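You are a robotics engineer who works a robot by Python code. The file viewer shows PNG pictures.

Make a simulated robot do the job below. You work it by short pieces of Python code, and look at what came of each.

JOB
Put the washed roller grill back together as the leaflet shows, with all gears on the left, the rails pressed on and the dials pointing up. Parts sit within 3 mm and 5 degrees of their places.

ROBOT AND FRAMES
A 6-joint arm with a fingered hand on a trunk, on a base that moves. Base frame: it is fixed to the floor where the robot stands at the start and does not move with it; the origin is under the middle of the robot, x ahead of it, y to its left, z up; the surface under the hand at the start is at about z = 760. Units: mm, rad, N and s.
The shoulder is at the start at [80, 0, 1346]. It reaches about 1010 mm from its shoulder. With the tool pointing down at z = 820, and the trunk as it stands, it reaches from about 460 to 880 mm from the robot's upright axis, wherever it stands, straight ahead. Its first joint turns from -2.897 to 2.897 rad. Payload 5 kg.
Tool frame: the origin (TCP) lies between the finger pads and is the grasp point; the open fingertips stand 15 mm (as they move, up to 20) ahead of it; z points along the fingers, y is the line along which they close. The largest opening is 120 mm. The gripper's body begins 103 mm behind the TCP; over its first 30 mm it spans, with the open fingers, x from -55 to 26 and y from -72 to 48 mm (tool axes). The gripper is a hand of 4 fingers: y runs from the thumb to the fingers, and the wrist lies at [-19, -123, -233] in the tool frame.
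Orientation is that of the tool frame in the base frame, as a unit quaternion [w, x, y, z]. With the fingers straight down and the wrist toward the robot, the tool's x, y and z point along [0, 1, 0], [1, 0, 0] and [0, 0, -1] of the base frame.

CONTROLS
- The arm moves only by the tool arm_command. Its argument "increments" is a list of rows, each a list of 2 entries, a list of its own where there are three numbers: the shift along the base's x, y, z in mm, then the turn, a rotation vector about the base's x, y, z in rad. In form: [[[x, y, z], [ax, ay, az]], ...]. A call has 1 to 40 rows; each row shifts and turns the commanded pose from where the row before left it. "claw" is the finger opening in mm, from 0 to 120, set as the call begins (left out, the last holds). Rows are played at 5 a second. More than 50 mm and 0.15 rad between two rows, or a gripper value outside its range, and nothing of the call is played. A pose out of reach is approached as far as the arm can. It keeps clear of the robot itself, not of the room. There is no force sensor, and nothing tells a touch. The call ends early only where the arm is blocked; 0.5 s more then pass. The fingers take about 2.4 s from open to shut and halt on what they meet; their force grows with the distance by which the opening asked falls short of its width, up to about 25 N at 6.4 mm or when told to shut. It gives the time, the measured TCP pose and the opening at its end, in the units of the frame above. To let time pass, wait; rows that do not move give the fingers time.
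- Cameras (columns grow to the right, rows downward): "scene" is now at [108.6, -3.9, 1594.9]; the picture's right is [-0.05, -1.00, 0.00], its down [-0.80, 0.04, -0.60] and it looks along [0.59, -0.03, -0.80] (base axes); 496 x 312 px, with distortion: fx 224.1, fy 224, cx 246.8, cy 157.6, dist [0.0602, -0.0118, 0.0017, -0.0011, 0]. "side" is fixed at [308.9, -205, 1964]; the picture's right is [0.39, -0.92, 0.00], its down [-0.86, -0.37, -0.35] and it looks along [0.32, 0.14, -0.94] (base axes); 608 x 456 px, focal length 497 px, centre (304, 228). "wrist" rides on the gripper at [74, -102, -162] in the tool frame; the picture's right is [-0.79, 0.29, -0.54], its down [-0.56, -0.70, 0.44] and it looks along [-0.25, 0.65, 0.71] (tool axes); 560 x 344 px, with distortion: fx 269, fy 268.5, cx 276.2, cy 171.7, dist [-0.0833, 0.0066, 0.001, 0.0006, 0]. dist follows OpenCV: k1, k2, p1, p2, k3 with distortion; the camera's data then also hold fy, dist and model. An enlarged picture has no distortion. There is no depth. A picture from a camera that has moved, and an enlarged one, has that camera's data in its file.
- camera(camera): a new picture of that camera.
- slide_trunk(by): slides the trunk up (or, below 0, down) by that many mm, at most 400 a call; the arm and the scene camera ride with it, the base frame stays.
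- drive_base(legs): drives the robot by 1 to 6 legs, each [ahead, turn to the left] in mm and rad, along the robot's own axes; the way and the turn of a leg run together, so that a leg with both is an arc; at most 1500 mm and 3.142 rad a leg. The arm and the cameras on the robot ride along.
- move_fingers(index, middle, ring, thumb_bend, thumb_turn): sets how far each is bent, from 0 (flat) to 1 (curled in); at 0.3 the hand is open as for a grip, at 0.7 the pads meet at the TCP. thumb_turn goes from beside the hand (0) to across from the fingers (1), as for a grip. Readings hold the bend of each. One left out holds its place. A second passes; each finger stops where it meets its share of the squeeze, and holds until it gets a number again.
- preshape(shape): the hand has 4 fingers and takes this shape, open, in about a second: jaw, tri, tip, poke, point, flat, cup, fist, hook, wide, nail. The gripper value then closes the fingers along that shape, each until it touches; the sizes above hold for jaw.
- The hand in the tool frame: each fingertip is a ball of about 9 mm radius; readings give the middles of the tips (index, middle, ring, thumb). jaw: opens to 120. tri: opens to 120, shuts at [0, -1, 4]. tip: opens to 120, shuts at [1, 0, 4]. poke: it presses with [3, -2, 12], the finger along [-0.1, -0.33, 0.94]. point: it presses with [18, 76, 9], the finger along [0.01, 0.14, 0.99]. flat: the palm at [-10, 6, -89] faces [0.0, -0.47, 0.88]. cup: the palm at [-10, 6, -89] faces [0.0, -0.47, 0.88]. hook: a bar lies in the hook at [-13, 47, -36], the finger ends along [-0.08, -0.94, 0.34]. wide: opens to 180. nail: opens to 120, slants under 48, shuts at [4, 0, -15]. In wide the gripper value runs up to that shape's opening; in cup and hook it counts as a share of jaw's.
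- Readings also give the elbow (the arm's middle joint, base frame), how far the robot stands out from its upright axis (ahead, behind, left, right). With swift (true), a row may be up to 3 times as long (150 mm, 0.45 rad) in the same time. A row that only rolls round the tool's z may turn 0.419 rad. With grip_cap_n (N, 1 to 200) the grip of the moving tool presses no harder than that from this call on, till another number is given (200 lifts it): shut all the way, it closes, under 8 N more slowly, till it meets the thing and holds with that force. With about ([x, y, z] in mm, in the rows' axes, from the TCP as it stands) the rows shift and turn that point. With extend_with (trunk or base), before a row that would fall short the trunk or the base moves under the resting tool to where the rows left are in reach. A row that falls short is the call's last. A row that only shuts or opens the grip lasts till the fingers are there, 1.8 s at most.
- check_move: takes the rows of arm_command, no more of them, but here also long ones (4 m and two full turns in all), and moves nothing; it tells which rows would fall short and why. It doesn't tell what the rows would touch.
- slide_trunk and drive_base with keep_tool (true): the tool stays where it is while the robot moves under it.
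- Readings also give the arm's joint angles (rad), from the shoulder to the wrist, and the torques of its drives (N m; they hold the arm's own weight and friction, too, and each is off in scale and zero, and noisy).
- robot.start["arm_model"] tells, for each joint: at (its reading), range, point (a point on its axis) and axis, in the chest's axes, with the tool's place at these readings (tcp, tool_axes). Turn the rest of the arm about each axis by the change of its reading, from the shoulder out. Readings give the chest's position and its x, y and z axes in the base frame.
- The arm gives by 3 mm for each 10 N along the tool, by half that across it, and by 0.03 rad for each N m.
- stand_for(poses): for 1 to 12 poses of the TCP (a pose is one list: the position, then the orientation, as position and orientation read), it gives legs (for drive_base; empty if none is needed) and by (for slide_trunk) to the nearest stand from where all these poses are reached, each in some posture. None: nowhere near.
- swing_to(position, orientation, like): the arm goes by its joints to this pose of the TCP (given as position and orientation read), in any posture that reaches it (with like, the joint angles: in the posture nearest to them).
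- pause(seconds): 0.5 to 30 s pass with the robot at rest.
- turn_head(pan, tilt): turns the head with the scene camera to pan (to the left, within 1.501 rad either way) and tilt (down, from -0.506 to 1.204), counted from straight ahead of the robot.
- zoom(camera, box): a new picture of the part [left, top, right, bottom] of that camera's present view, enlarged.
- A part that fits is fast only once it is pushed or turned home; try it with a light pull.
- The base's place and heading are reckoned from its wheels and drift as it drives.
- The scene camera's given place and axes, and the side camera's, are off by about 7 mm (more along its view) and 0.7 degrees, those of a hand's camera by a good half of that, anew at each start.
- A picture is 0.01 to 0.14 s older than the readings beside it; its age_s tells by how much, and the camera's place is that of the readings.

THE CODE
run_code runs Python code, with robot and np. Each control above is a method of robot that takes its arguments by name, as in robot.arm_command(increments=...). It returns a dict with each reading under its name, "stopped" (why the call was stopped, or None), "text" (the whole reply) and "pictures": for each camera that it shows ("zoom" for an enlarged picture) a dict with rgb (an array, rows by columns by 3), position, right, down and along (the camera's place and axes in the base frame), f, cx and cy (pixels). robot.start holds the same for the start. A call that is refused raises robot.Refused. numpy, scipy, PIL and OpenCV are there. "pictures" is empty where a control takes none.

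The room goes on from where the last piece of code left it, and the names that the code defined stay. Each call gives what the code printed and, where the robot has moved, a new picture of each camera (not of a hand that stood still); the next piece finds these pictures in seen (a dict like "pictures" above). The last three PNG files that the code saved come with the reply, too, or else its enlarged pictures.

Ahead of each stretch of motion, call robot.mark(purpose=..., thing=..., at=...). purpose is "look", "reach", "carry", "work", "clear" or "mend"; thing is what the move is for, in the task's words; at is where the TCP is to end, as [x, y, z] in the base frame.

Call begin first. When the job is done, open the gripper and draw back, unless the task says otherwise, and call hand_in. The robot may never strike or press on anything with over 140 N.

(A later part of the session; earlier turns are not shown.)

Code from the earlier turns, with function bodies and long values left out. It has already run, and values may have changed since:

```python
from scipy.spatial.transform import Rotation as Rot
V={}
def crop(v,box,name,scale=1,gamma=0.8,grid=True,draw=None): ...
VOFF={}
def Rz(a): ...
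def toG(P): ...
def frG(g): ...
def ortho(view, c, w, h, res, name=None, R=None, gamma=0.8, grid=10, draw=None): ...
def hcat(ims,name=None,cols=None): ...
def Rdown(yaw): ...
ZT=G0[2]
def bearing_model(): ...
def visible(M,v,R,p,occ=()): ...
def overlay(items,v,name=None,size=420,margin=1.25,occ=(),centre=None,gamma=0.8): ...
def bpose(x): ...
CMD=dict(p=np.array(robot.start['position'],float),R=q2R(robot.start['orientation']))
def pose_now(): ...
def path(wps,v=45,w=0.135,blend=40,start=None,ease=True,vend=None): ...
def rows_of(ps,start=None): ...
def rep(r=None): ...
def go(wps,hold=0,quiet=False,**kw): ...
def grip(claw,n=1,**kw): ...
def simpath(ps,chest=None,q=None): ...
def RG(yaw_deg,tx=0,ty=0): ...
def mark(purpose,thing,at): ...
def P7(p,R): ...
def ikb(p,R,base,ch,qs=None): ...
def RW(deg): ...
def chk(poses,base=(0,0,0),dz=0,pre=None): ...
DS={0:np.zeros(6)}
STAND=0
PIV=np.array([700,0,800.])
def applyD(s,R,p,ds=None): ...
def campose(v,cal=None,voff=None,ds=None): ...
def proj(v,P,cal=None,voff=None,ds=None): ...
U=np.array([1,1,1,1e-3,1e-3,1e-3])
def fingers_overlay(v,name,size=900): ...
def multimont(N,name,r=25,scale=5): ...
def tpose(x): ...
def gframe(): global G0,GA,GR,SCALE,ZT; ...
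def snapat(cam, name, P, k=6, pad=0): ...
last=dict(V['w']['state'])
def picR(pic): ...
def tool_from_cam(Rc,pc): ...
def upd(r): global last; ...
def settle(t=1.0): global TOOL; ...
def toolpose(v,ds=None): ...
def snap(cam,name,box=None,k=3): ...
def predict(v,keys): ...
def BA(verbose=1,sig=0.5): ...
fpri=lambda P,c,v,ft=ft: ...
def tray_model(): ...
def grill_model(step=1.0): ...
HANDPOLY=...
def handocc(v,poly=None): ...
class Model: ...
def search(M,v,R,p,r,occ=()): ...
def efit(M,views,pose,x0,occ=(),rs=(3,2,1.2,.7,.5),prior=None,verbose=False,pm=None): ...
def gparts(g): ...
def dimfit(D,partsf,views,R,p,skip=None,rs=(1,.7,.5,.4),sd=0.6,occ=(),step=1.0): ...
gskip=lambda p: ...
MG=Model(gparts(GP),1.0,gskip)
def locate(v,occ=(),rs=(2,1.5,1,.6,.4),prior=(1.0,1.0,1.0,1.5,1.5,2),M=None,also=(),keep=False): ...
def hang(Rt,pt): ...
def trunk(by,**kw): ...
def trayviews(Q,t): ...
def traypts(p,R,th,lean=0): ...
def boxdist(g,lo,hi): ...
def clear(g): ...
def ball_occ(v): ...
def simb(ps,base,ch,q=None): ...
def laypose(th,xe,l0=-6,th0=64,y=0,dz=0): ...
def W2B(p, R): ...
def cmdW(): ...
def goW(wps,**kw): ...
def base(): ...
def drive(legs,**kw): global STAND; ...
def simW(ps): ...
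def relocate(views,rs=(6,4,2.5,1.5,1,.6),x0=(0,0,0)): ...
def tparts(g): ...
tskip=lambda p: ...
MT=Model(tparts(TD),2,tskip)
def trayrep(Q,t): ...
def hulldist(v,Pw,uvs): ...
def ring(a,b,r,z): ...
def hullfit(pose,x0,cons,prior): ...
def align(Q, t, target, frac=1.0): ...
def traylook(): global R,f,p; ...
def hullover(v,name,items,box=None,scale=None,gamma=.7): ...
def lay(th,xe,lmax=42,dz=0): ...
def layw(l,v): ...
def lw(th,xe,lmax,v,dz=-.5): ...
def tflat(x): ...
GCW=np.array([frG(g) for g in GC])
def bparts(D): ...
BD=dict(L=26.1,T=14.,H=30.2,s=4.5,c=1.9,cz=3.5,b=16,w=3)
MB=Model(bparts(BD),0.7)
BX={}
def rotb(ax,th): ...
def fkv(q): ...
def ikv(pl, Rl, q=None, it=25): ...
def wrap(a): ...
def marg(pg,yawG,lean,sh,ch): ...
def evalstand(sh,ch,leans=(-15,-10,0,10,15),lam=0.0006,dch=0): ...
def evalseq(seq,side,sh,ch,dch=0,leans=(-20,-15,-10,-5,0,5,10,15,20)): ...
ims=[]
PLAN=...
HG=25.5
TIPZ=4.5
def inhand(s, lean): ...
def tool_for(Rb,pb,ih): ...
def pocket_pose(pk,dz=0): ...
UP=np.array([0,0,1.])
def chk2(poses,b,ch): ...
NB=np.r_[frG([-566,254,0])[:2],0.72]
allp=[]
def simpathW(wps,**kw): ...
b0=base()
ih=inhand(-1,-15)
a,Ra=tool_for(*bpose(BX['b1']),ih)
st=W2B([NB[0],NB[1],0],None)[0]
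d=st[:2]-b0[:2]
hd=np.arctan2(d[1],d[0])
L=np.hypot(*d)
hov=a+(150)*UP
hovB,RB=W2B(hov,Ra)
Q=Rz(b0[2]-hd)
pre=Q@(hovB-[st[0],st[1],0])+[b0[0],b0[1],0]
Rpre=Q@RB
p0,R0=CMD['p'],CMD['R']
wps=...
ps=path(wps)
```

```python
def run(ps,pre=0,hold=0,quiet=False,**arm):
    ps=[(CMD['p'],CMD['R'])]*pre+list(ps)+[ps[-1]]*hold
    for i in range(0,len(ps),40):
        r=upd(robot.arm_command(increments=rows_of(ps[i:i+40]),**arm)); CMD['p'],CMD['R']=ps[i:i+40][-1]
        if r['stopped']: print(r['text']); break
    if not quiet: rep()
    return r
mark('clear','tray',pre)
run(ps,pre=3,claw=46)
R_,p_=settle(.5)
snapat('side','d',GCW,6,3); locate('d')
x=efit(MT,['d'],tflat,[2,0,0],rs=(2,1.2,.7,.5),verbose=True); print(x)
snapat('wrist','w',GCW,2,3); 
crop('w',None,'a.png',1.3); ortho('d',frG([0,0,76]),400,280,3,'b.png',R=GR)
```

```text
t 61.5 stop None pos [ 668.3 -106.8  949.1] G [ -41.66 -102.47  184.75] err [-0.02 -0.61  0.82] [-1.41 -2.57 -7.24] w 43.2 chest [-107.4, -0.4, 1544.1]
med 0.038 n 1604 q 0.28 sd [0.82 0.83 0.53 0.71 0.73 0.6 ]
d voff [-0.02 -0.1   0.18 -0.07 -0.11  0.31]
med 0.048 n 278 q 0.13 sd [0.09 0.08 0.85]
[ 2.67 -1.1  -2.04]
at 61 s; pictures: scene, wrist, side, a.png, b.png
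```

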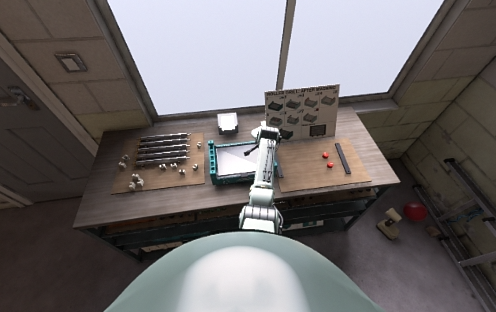

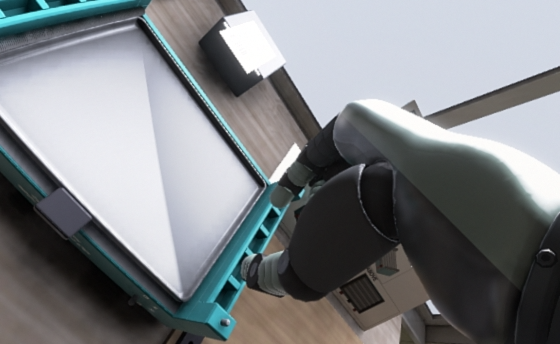

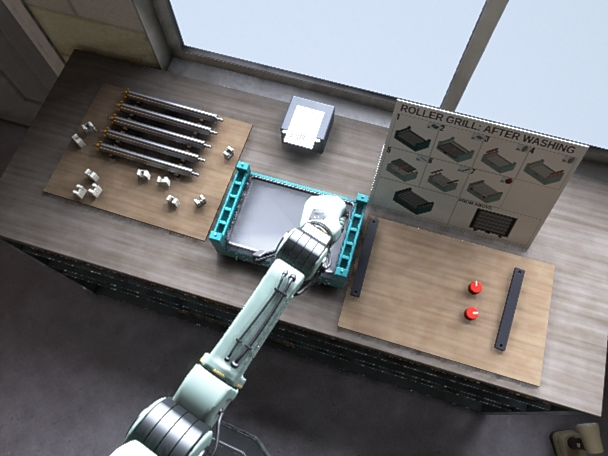

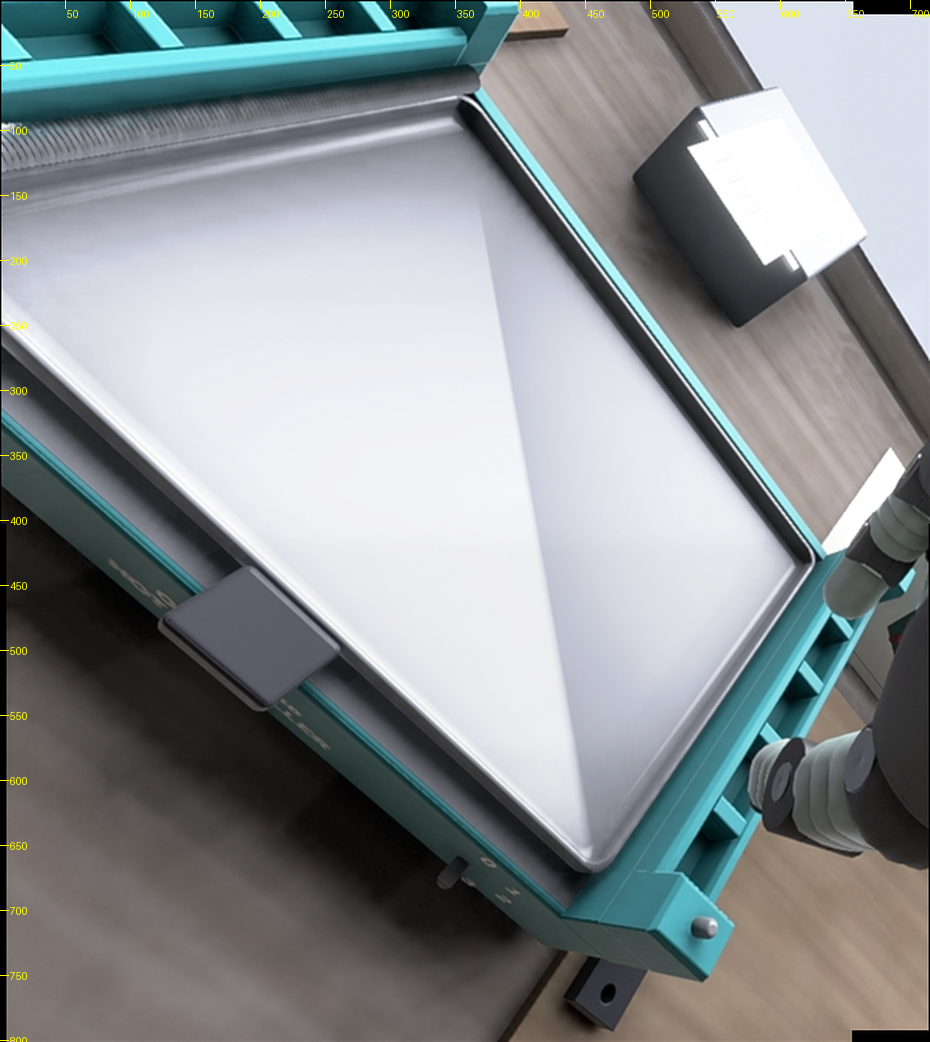

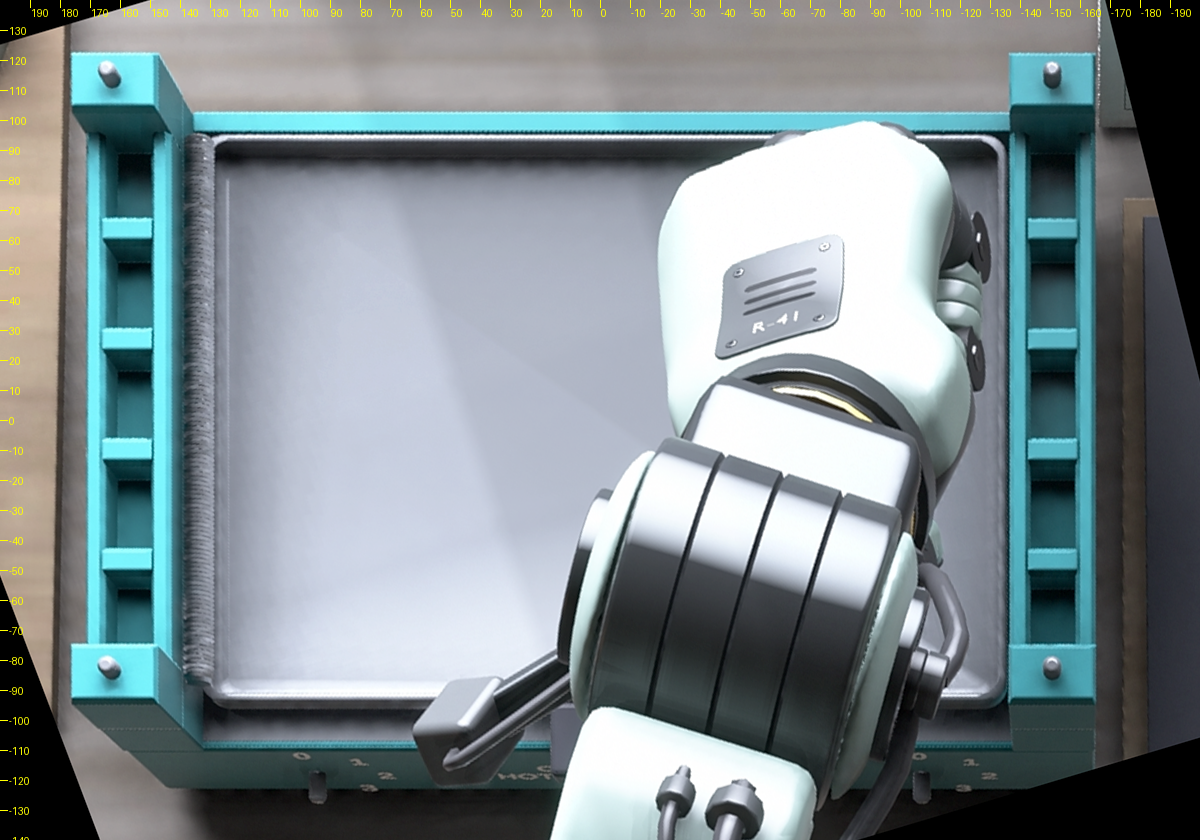

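```python
print(last['fingertips'],last['bend'])
locate('w'); x=efit(MT,['w'],tflat,[2,0,0],occ=[handocc],rs=(2,1.2,.7,.5),verbose=True); print('tray',x)
mark('reach','bearing',hov-74*UP)
b0=base()
drive([[0,hd-b0[2]],[L,0]])
trunk(-74)
upd(robot.turn_head(pan=-0.55,tilt=1.0))
print(last['fingertips'],last['width'])
R_,p_=settle(); print(toG(p_))
```

```text
[[1.0, 31.1, 4.9], [-11.0, -4.6, -55.8], [-33.6, -8.3, -66.5], [-0.1, -33.6, 4.0]] [0.54, 0.93, 0.95, 0.56, 1.0]
med 0.03 n 455 q 0.23 sd [0.28 0.44 0.21 1.17 1.21 0.72]
w voff [ 0.63  0.21 -0.96  0.06 -0.06 -0.09]
med 0.037 n 367 q 0.23 sd [0.07 0.15 0.97]
tray [ 2.08 -0.05 -0.2 ]
[-108.3, -2.5, -0.001] -> [113.9, 192.7, 0.727]
t 66.0 stop None pos [763.1 628.7 950.6] G [130.15 618.93 186.25] err [ 0.45 -3.35  2.32] [-1.19 -2.83 -6.91] w 43.2 chest [112.8, 191.0, 1545.3]
t 67.5 stop None pos [764.4 629.3 876.2] G [131.5  619.39 111.85] err [ 1.75 -2.75  1.92] [-1.19 -2.83 -6.91] w 43.2 chest [114.5, 191.9, 1470.8]
[[1.0, 31.1, 4.9], [-11.0, -4.6, -55.8], [-33.6, -8.3, -66.5], [-0.1, -33.6, 4.0]] 43.2
[129.44 620.29 110.94]
at 69 s; pictures: scene, wrist, side
```

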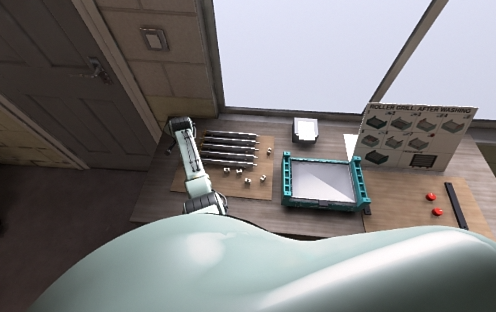

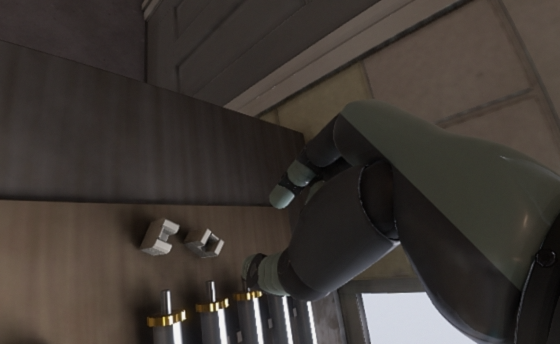

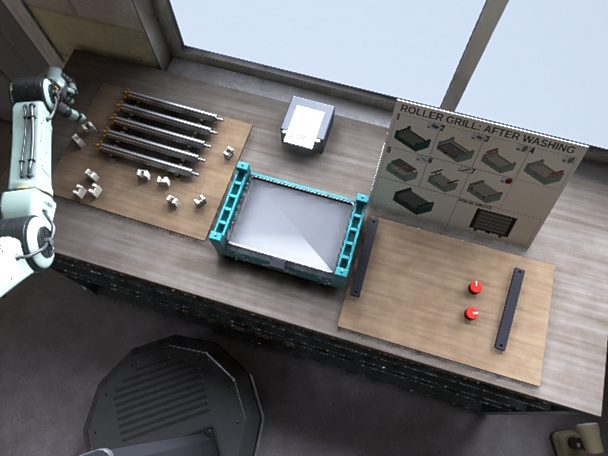

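```python
def bworld(ks):  # parts of the bearings on the mat, in grill coordinates
    out=[]
    for k in ks:
        R,p=bpose(BX[k]); out+=[((np.array(P)@R.T+p)-G0)@GR for P in bparts(BD)]
    return out
def bpts(k,r=25): return np.array([[BX[k][0]+a,BX[k][1]+b,z] for a in(-r,r) for b in(-r,r) for z in(ZT,ZT+35)])
snapat('scene','s',np.r_[GCW,bpts('b10'),bpts('b8'),bpts('b6')],6,3)
snapat('wrist','w',np.r_[bpts('b1'),bpts('b2')],4,5)
for v in 'sw': VOFF[v]=np.zeros(6)
hcat([overlay([(MG,GR,G0)]+[(MB,*bpose(BX[k])) for k in('b6','b7','b8','b9','b10')],'s',size=900,margin=1),overlay([(MB,*bpose(BX[k])) for k in('b1','b2')],'w',size=900)],'a.png')
```

```text
at 69 s; pictures: a.png
```

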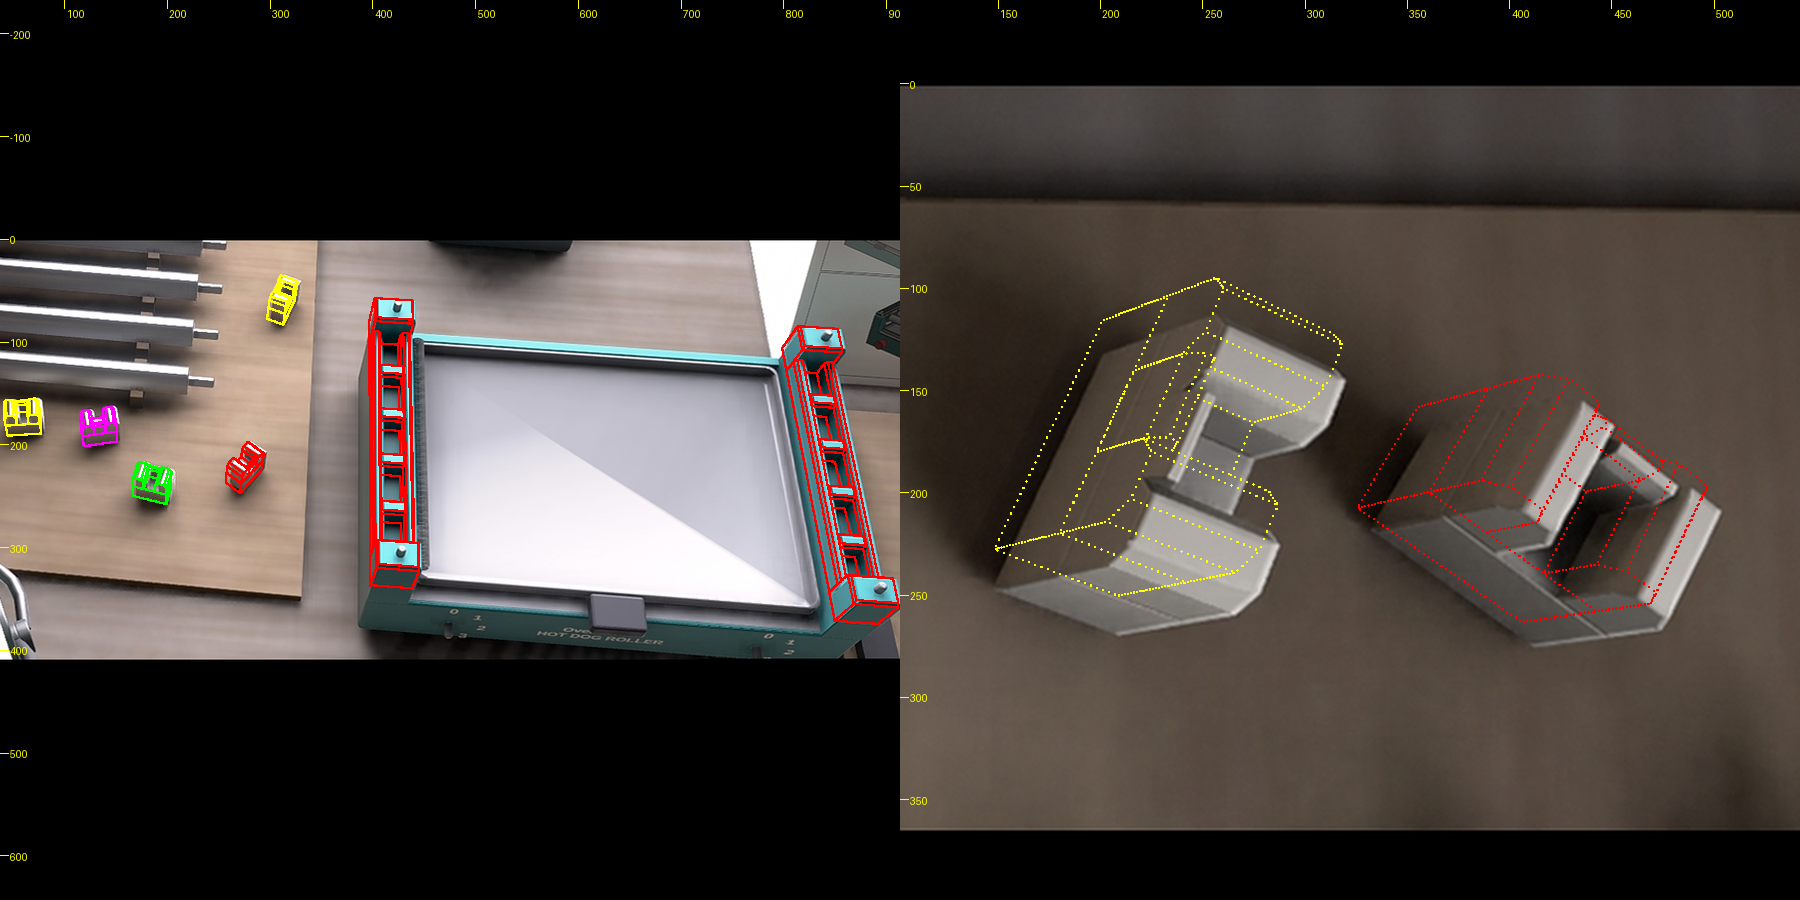

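```python
class Comp:
    # several rigid models in grill coordinates
    def __init__(s,items):
        s.items=items; s.P=np.concatenate([M.P@R.T+p for M,R,p in items]); s.D=np.concatenate([M.D@R.T for M,R,p in items])
    def hidden(s,P,c):
        h=np.zeros(len(P),bool)
        for M,R,p in s.items:
            lo,hi=M.P.min(0),M.P.max(0); ce=R@((lo+hi)/2)+p; rad=np.linalg.norm(hi-lo)/2+1; d=P-c; d/=np.linalg.norm(d,axis=1)[:,None]
            near=np.linalg.norm(np.cross(ce-c,d),axis=1)<rad
            if near.any(): h[near]|=M.hidden((P[near]-p)@R,(c-p)@R)
        return h
def inG(M,R,p): return (M,GR.T@R,(p-G0)@GR)
ONMAT=list(BX); PLACED={}
def world(grill=True,ks=None):
    it=[(MG,np.eye(3),np.zeros(3))] if grill else []
    it+=[inG(MB,*bpose(BX[k])) for k in(ONMAT if ks is None else ks)]
    if grill: it+=[inG(MB,*pp) for pp in PLACED.values()]
    return Comp(it)
def relocate2(views,M,rs=(6,4,2.5,1.5,1,.6),x0=(0,0,0),apply=True,occ=()):
    for v in views: VOFF[v]=np.zeros(6)
    def pose(x):
        Q=Rz(x[2]*1e-3); return Q.T@GR,Q.T@(G0-PIV-[x[0],x[1],0])+PIV
    x=efit(M,views,pose,x0,occ=[handocc]+list(occ),rs=rs,prior=[15,15,30],verbose=True)
    if apply:
        Q=Rz(x[2]*1e-3); d=DS[STAND]; DS[STAND]=np.r_[Q@d[:3]+[x[0],x[1],0],0,0,d[5]+x[2]*1e-3]; print('stand',STAND,DS[STAND]/U)
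    return x
print(PIV)
Ms=world(ks=['b6','b7','b8','b9','b10']); Mw=world(False,['b1','b2'])
xs=relocate2(['s'],Ms,apply=False); print(xs)
xw=relocate2(['w'],Mw,apply=False); print(xw)
def eff(x,P): return Rz(x[2]*1e-3)@(P-PIV)+PIV+[x[0],x[1],0]-P
P=np.r_[BX['b1'][:2],ZT]; print(eff(xs,P),eff(xw,P),eff(xs,G0))
```

```text
[700.   0. 800.]
med 0.07 n 2141 q 0.22 sd [0.17 0.09 0.68]
[0.15 1.98 2.41]
med 0.065 n 449 q 0.29 sd [1.59 0.13 2.54]
[-15.73   4.45 -24.52]
[-1.37  2.12  0.  ] [-0.32  2.81  0.  ] [0.15 1.98 0.  ]
at 69 s; pictures: none, as the robot has not moved
```

```python
x=xs+[0.3,0.3,0]; Q=Rz(x[2]*1e-3); d=DS[STAND]; DS[STAND]=np.r_[Q@d[:3]+[x[0],x[1],0],0,0,d[5]+x[2]*1e-3]; print(DS[STAND]/U)
def toolv(v):
    Rc,pc=campose(v); R0,p0=campose(v,voff={}); Rt,pt=toolpose(v); Q=Rc@R0.T
    return Q@Rt,pc+Q@(pt-p0)
ERR=[np.zeros(3),np.eye(3)]
def seterr(v=None,wr=0.7):
    Rt,pt=toolv(v) if v else settle(); pc,Rc=cmdW(); ERR[0]=pt-pc; ERR[1]=Rot.from_rotvec(Rot.from_matrix(Rt@Rc.T).as_rotvec()*wr).as_matrix()
    print('err G',ERR[0]@GR,Rot.from_matrix(Rt@Rc.T).as_rotvec()@GR*1e3)
def C(p,R,*v): return (np.asarray(p)-ERR[0],ERR[1].T@R)+v
def seeb(k,v='w',others=()):
    VOFF[v]=np.zeros(6); best=None
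    oc=[handocc]+[(MB,*bpose(BX[j])) for j in ONMAT if j!=k and np.hypot(*(BX[j]-BX[k])[:2])<70]
    for d in((0,0),(1.5,0),(-1.5,0),(0,1.5),(0,-1.5)):
        x=efit(MB,[v],bpose,BX[k]+[d[0],d[1],0],occ=oc,rs=(2,1.2,.7,.4))
        if best is None or efit.q>best[0]: best=(efit.q,x)
    x=best[1]; print(k,'q',round(best[0],2),'shift G',np.r_[(x-BX[k])[:2],0]@GR,np.degrees(x-BX[k])[2].round(1)); return x
x1=seeb('b1'); x2=seeb('b2'); seterr('w')
overlay([(MB,*bpose(x)) for x in(x1,x2)],'w','a.png',size=900)
```

```text
[-0.96  3.33  0.    0.    0.    2.54]
b1 q 0.28 shift G [ 0.69 -0.43  0.  ] -1.1
b2 q 0.26 shift G [-1.02 -1.56  0.  ] 0.3
err G [ 0.77 -3.23  1.02] [-3.31 -3.31 -4.69]
at 69 s; pictures: a.png
```

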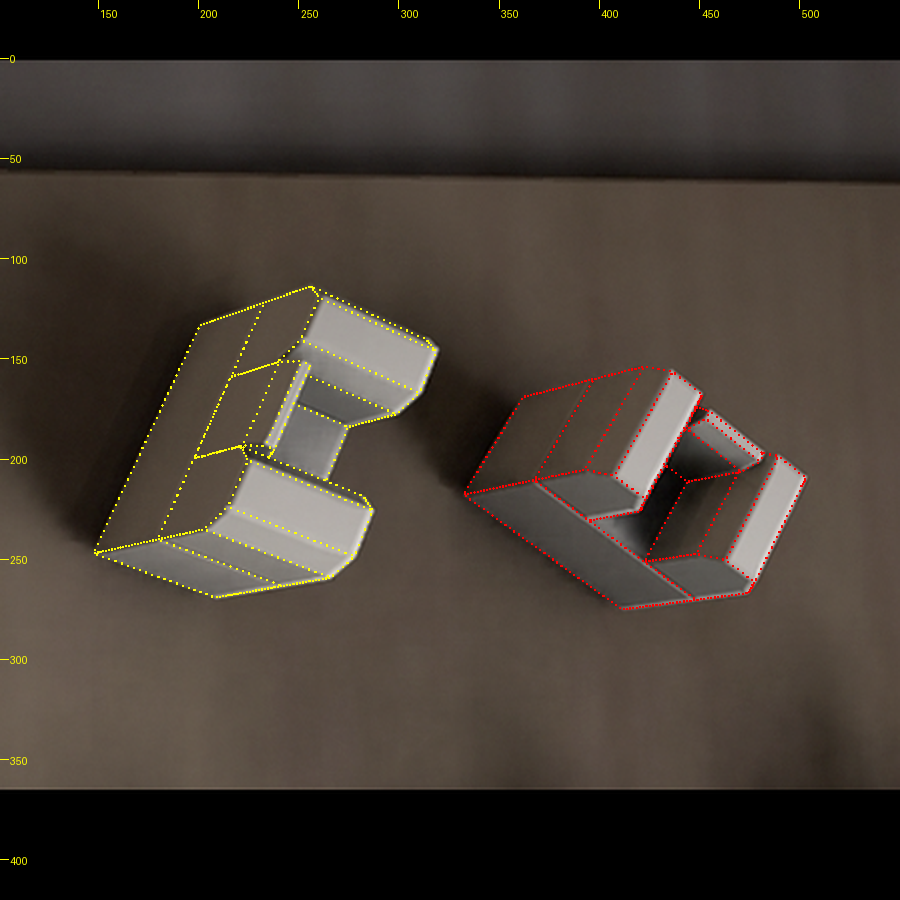

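```python
snapat('wrist','w',np.r_[bpts('b1',16),bpts('b2',16)],6,0); VOFF['w']=np.zeros(6)
x1=seeb('b1'); x2=seeb('b2')
ims=[]
for x in(x1,x2):
    R,p=bpose(x); uv=proj('w',MB.P@R.T+p); c=(uv.min(0)+uv.max(0))/2; b=[c[0]-140,c[1]-140,c[0]+140,c[1]+140]
    ims.append(crop('w',b,None,3,gamma=.55)); ims.append(overlay([(MB,R,p)],'w',size=840,gamma=.55,margin=1.1))
hcat(ims,'a.png',2)
```

```text
b1 q 0.41 shift G [ 0.61 -0.36  0.  ] -1.1
b2 q 0.43 shift G [-1.03 -1.49  0.  ] 0.1
at 69 s; pictures: a.png
```

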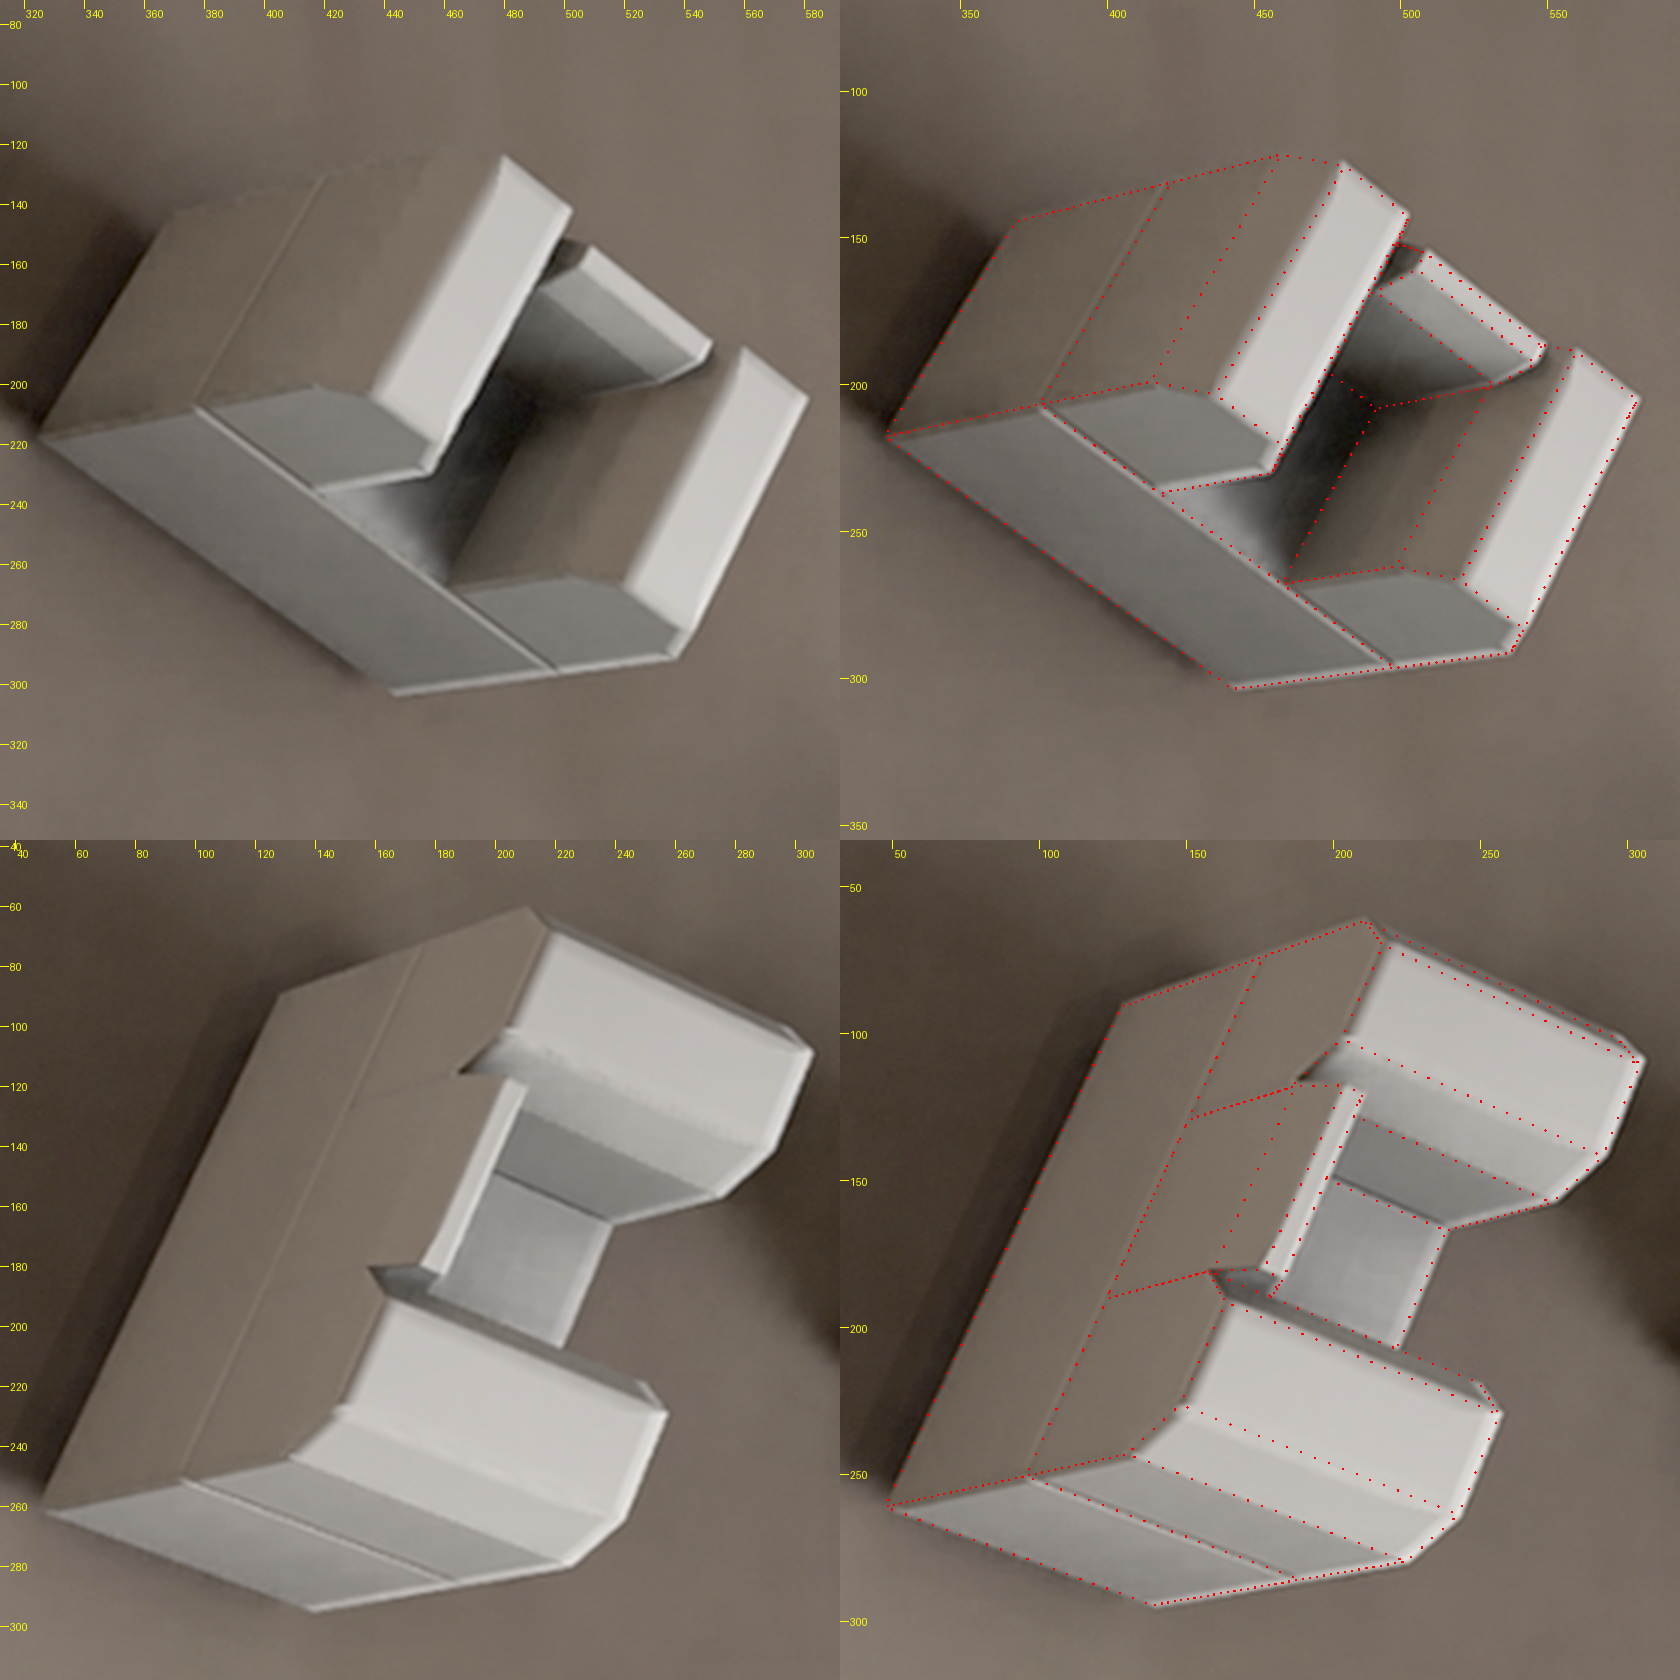

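```python
seterr('w')
k,s,l,pk=PLAN[0]; ih=inhand(s,l); a,Ra=tool_for(*bpose(x1),ih)
mark('reach','bearing',a)
goW([C(a+25*UP,Ra,30),C(a,Ra,12)],claw=28,grip_cap_n=10)
print(last['fingertips'],last['width'])
grip(0,1)
R_,p_=settle(.6); print(toG(p_),toG(a))
snapat('wrist','w',bpts('b1',20),5,0); VOFF['w']=np.zeros(6)
def pose6(R,p): return lambda x:(Rot.from_rotvec(GR@x[3:]*1e-3).as_matrix()@R, p+GR@x[:3])
overlay([(MB,*bpose(x1))],'w','a.png',size=900,gamma=.55,margin=2)
```

```text
err G [ 0.77 -3.23  1.02] [-3.31 -3.31 -4.69]
t 70.3 stop None pos [763.2 626.6 799.5] G [130.03 616.84  35.15] err [ 2.1  -3.13  2.25] [-7.38 -4.7  -2.06] w 25.4 chest [114.7, 192.0, 1470.8]
[[1.2, 21.9, 5.6], [-10.5, -3.4, -55.8], [-33.6, -8.3, -66.5], [-0.1, -23.3, 3.2]] 25.4
t 71.8 stop None pos [762.9 626.6 799.1] G [129.73 616.87  34.75] err [ 1.8  -3.13  1.85] [-7.38 -4.7  -2.06] w 10.6 chest [114.7, 192.0, 1470.8]
[[2.7, 14.5, 5.2], [-10.1, -4.1, -62.1], [-33.5, -8.1, -70.6], [-0.4, -13.0, 3.2]] [0.66, 0.97, 0.98, 0.67, 1.0]
[127.74 621.65  35.13] [126.86 620.67  33.92]
at 72 s; pictures: scene, wrist, side, a.png
```

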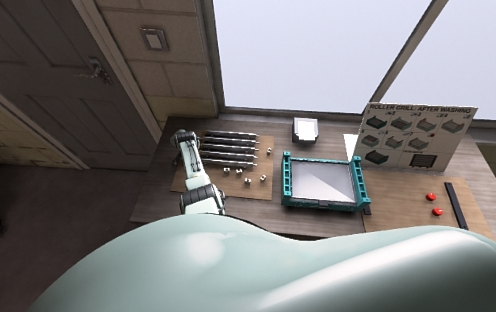

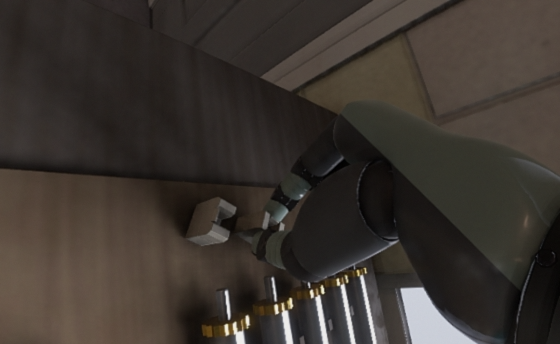

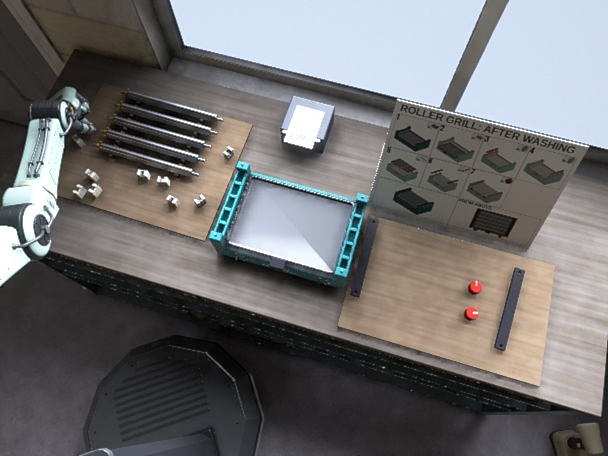

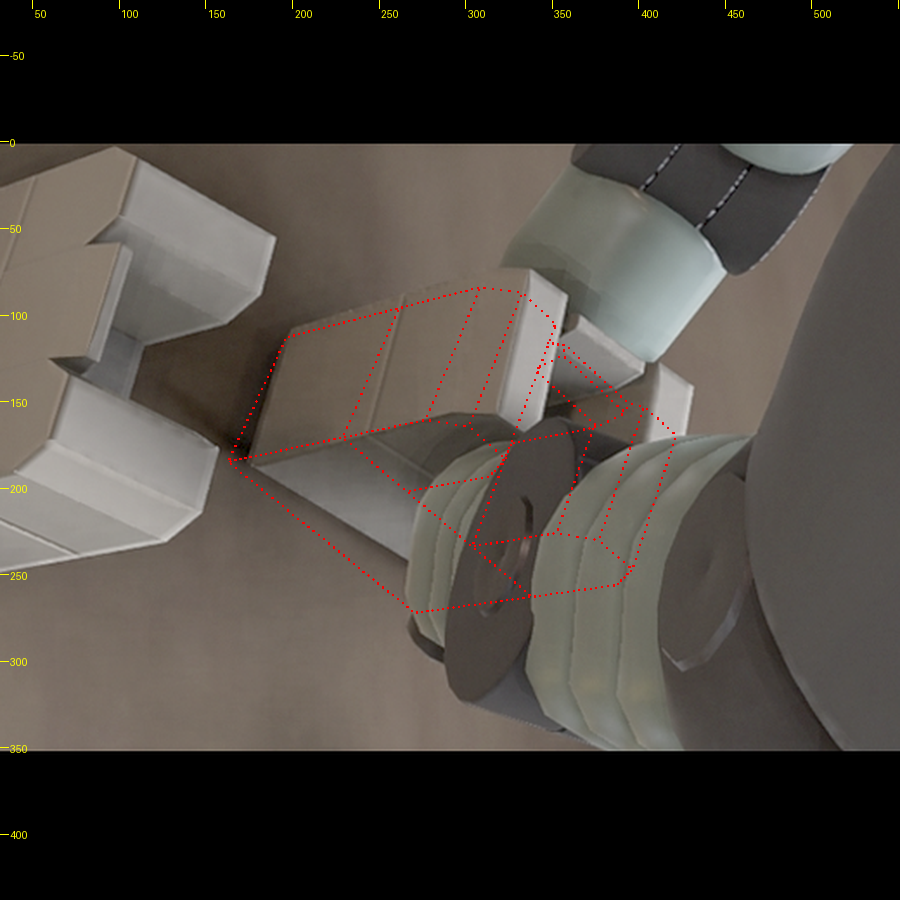

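```python
print(HANDPOLY.reshape(-1,2).tolist())
v=V['w']
def toN(uv,v): return (np.asarray(uv,float)-[v['cx'],v['cy']])/v['f']*269+[276.2,171.7]
f_=lambda X,Y:(50+(X-33)/1.73,(Y-142)/1.73)
TH_POLY=toN([f_(*q) for q in[(400,560),(410,495),(450,452),(500,435),(560,412),(585,450),(660,436),(745,428),(790,290),(890,140),(1400,140),(1400,1200),(480,1200),(400,640)]],v).astype(np.float32)
print(TH_POLY.round(0).tolist())
def thumbocc(v): return handocc(v,TH_POLY)
thumbocc.perview=1
def fit6(v,R,p,occ=(),starts=None,prior=(1.5,1.5,1.0,80,80,120),M=None,rs=(2,1.3,.8,.5,.35),c=(0,0,25.5)):
    M=M or MB; c=np.array(c); pc=p+R@c
    def pose(x):
        Rn=R@Rot.from_rotvec(x[3:]*1e-3).as_matrix(); return Rn,pc+R@x[:3]-Rn@c
    best=[]
    for x0 in starts or [np.zeros(6)]:
        x=efit(M,v if isinstance(v,list) else [v],pose,x0,occ=occ,rs=rs,prior=prior,pm=np.zeros(6)); best.append((efit.q,x,efit.sd))
    best.sort(key=lambda b:-b[0]); print('q',[round(b[0],2) for b in best[:4]],'x',best[0][1],'sd',best[0][2]); return pose(best[0][1])
R,p=bpose(x1)
st=[np.array([a,b,0,0,0,y]) for a in(0,1.5) for b in(0,-2) for y in(-120,0,120)]
Rb,pb=fit6('w',R,p,[thumbocc],st)
overlay([(MB,Rb,pb)],'w','a.png',size=900,gamma=.55,margin=1.5,occ=[thumbocc('w')])
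x2b=seeb('b2')
```

```text
[[700.0, 60.0], [350.0, 88.0], [295.0, 125.0], [250.0, 180.0], [235.0, 245.0], [235.0, 275.0], [280.0, 305.0], [320.0, 310.0], [400.0, 255.0], [480.0, 400.0], [700.0, 400.0]]
[[251.0, 245.0], [252.0, 237.0], [256.0, 232.0], [262.0, 230.0], [269.0, 228.0], [272.0, 232.0], [281.0, 230.0], [290.0, 230.0], [296.0, 214.0], [307.0, 196.0], [366.0, 196.0], [366.0, 319.0], [260.0, 319.0], [251.0, 254.0]]
q [np.float64(0.48), np.float64(0.47), np.float64(0.47), np.float64(0.46)] x [ -0.13  -2.91   1.25  39.13 -16.41 136.37] sd [ 0.49  0.48  0.71  7.66 11.21  9.  ]
b2 q 0.33 shift G [ 0.55 -0.5   0.  ] 1.0
at 72 s; pictures: a.png
```

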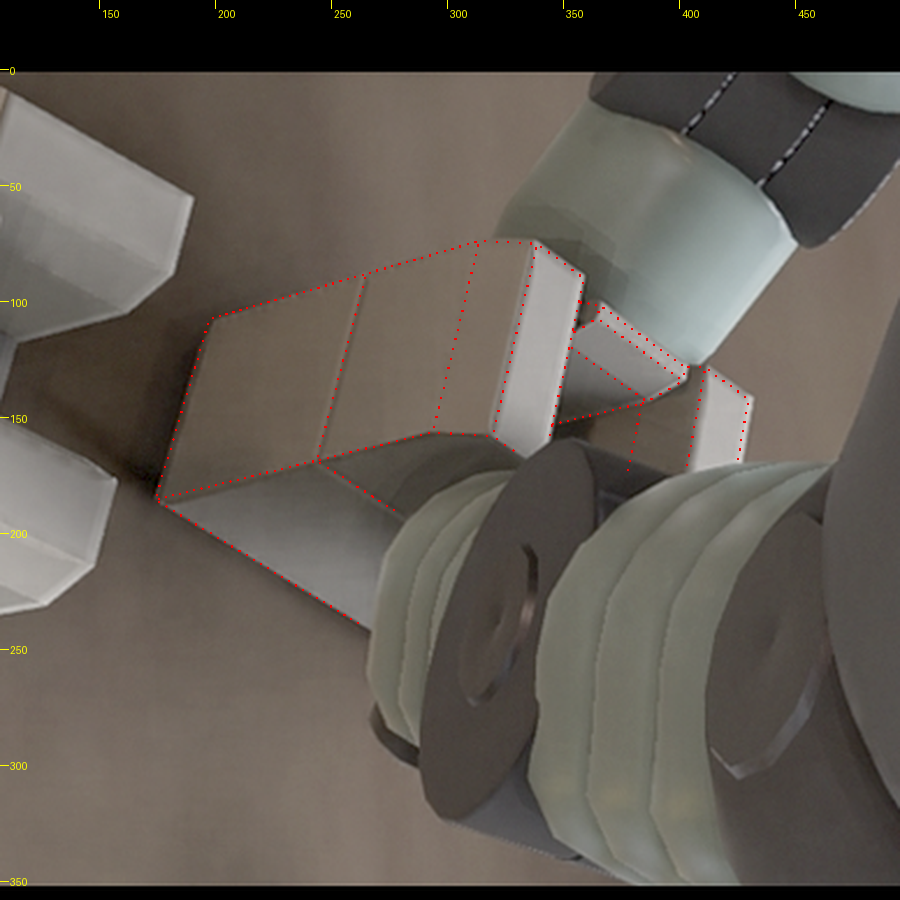

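```python
def rel(Rb,pb,v):
    Rt,pt=toolv(v); return Rt.T@Rb,Rt.T@(pb-pt)
def ihrep(ih,s,lean):
    n=inhand(s,lean); c=np.array([0,0,25.5]); print('pinch point in tool',ih[0]@c+ih[1],'nominal',n[0]@c+n[1],'rot (bearing axes, mrad)',Rot.from_matrix(n[0].T@ih[0]).as_rotvec()*1e3)
IH=rel(Rb,pb,'w'); ihrep(IH,s,l)
ERR[0]=np.array([1.5,-3.1,1.7])
def hoverpose(pk,ih,dz=21.5):
    Rp,pp=pocket_pose(pk,dz)
    if abs(pk[0])==72: pp=pp-GR[:,0]*np.sign(pk[0])*4
    return tool_for(Rp,pp,ih)
def slerp(Ra,Rb,t): return Rot.from_rotvec(Rot.from_matrix(Rb@Ra.T).as_rotvec()*t).as_matrix()@Ra
def plan(wps,**kw):
    ps=path([W2B(w[0],w[1])+tuple(w[2:]) for w in wps],**kw); m,el,q=simW(ps); print(len(ps),'rows, least margin',m.min(),'at',m.argmin()); return ps
c,Rc=hoverpose(pk,IH); p0,R0=cmdW(); away=-GR[:,0]*6
ps=plan([(p0+45*UP,R0,25),C(c+36*UP+away+GR[:,1]*150,slerp(R0,Rc,.75)),C(c+34*UP+away,Rc),C(c,Rc,16)])
print(np.array([toG(p) for p,R in ps]).round(0).tolist())
mark('carry','bearing',tool_for(*pocket_pose(pk),IH)[0]); ONMAT.remove(k)
run(ps)
R_,p_=settle(.8)
def pkpts(pk,r=45): return np.array([frG([np.clip(pk[0]+a,-105,105),pk[1]+b,z]) for a in(-2*r,2*r) for b in(-15,15) for z in(95,125)])
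snapat('wrist','w',pkpts(pk),3,0); VOFF['w']=np.zeros(6)
Rt,pt=toolv('w')
overlay([(MG,GR,G0),(MB,Rt@IH[0],pt+Rt@IH[1])],'w','a.png',size=1100,gamma=.7,margin=1,centre=pkpts(pk),occ=[thumbocc('w')])
```

```text
pinch point in tool [0.25 1.09 4.47] nominal [ 0.3 -0.5  4.5] rot (bearing axes, mrad) [ 38.8  -19.66 131.94]
16 rows, least margin 0.28 at 12
[[128.0, 620.0, 45.0], [128.0, 618.0, 70.0], [121.0, 585.0, 88.0], [112.0, 544.0, 100.0], [104.0, 504.0, 111.0], [95.0, 463.0, 123.0], [87.0, 423.0, 134.0], [78.0, 382.0, 146.0], [70.0, 342.0, 157.0], [63.0, 301.0, 166.0], [61.0, 258.0, 169.0], [61.0, 215.0, 168.0], [61.0, 172.0, 168.0], [63.0, 150.0, 154.0], [66.0, 150.0, 139.0], [67.0, 150.0, 133.0]]
t 75.4 stop None pos [753.1 153.4 897.5] G [ 70.1  147.34 133.15] err [ 3.64 -1.83 -0.17] [-1.14 -4.01 -7.41] w 10.7 chest [115.0, 191.6, 1470.8]
at 75 s; pictures: scene, wrist, side, a.png
```

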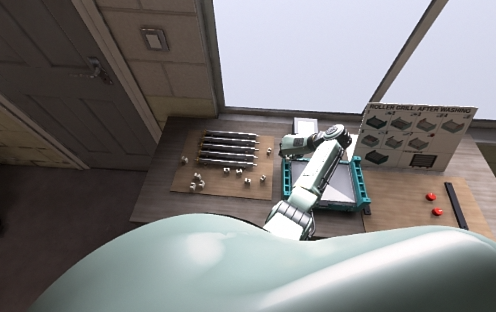

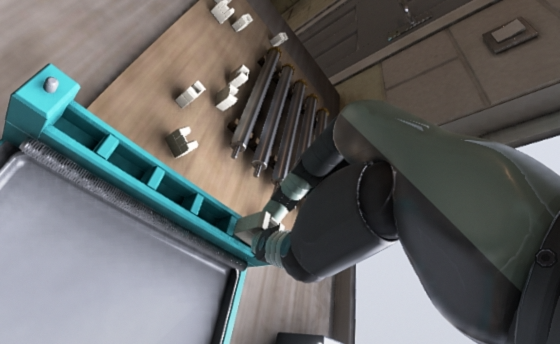

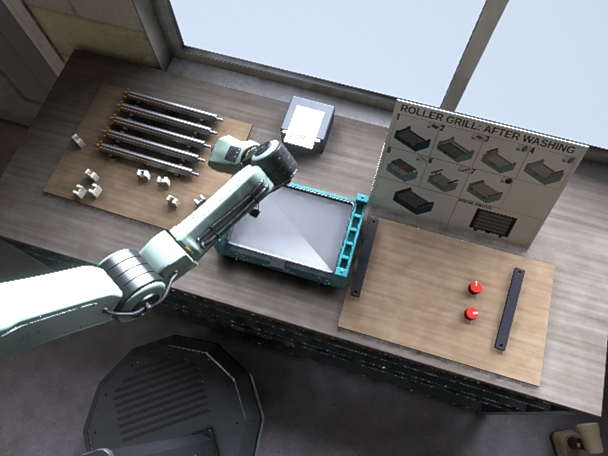

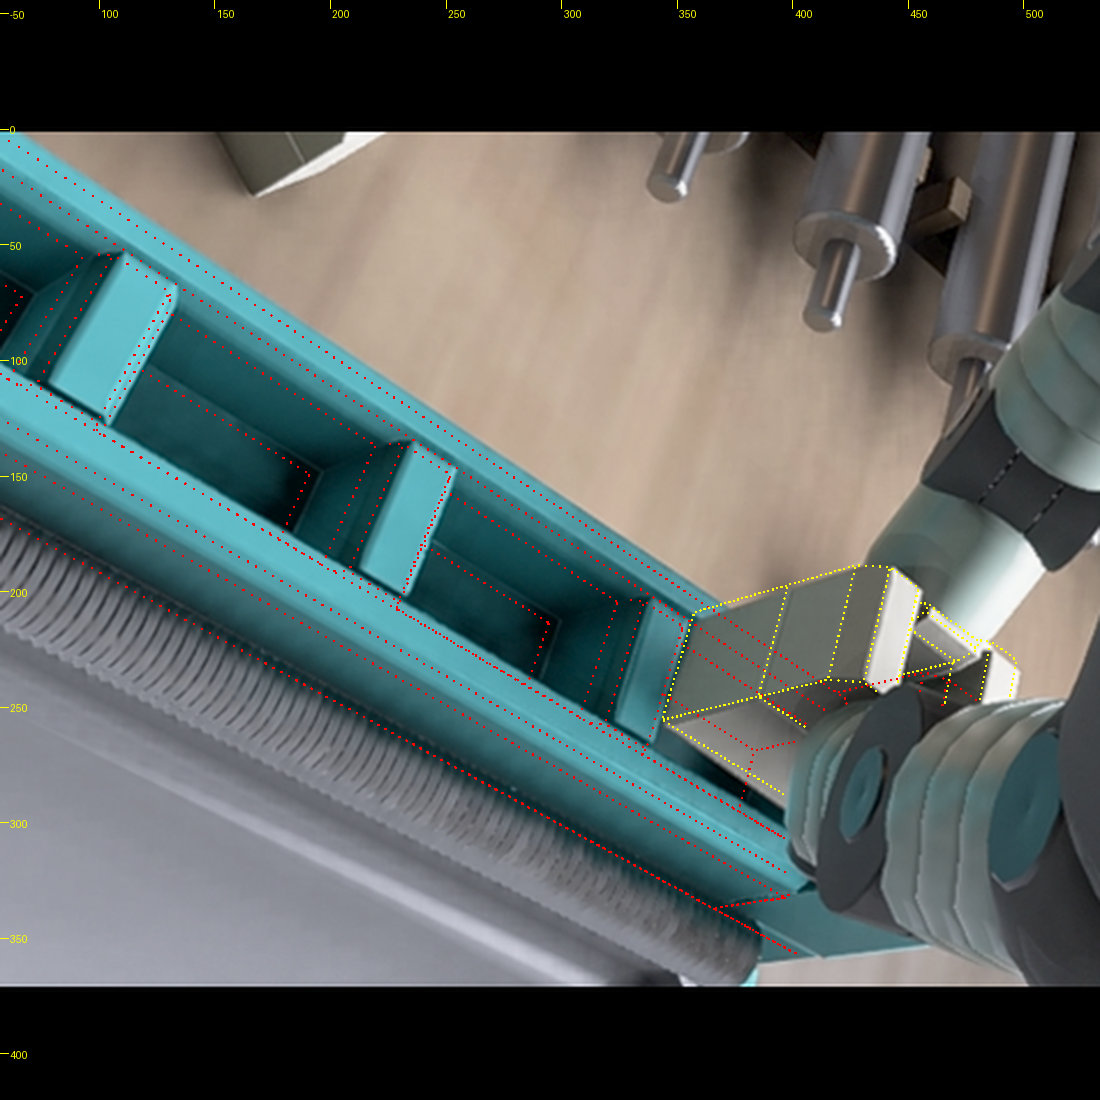

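```python
def wallpts(side): return np.array([frG([a,side*151+b,z]) for a in(-105,105) for b in(-15,15) for z in(95,125)])
def look_place(pk,IH,st=None,prior=(.6,.6,.5,60,60,80),snapit=True,also=True):
    side=np.sign(pk[1])
    if snapit:
        snapat('wrist','w',wallpts(side),3,0); VOFF['w']=np.zeros(6)
        Rt,pt=toolv('w'); snapat('wrist','wb',(MB.P[::40]@IH[0].T+IH[1])@Rt.T+pt,6,0)
    VOFF['w']=np.zeros(6); Rt,pt=toolv('w'); held=(MB,Rt@IH[0],pt+Rt@IH[1])
    locate('w',occ=[held],rs=(3,2,1.3,.8,.5,.35),prior=(1.2,1.2,1.0,2,2,2.5),M=world(ks=[]),also=['wb'])
    Rt,pt=toolv('wb'); Rb,pb=fit6('wb',Rt@IH[0],pt+Rt@IH[1],[thumbocc],st or [np.array([0,0,0,0,0,y]) for y in(-50,0,50)],prior=prior)
    Rp,pp=pocket_pose(pk); print('bearing vs seat G',(pb-pp)@GR,'rot G',Rot.from_matrix(Rb@Rp.T).as_rotvec()@GR*1e3)
    seterr('w')
    hcat([overlay([(MG,GR,G0),(MB,Rb,pb)],'w',size=900,gamma=.7,margin=1,centre=pkpts(pk),occ=[thumbocc('w')]),overlay([(MB,Rb,pb)],'wb',size=900,gamma=.6,margin=1.2,occ=[thumbocc('wb')])],'a.png')
    return rel(Rb,pb,'wb')
IH2=look_place(pk,IH); ihrep(IH2,s,l); print(last['fingertips'])
```

```text
med 0.031 n 603 q 0.3 sd [0.39 0.35 0.34 1.83 1.72 1.29]
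w voff [-0.46 -0.82 -0.13 -0.33  0.47 -0.76]
q [np.float64(0.53), np.float64(0.52), np.float64(0.51)] x [ -0.28   0.45   0.1   38.21  -7.66 -53.31] sd [0.3  0.26 0.36 8.69 7.84 9.  ]
bearing vs seat G [-4.19 -1.23 19.77] rot G [-37.64   4.98 -55.2 ]
err G [ 0.84 -3.07 -0.15] [-1.82 -5.04 -5.13]
pinch point in tool [-0.1   0.69  4.46] nominal [ 0.3 -0.5  4.5] rot (bearing axes, mrad) [ 77.93 -23.73  78.85]
[[1.2, 13.5, 4.5], [-12.0, -2.8, -68.4], [-33.5, -4.9, -77.8], [-0.4, -13.0, 3.2]]
at 75 s; pictures: a.png
```

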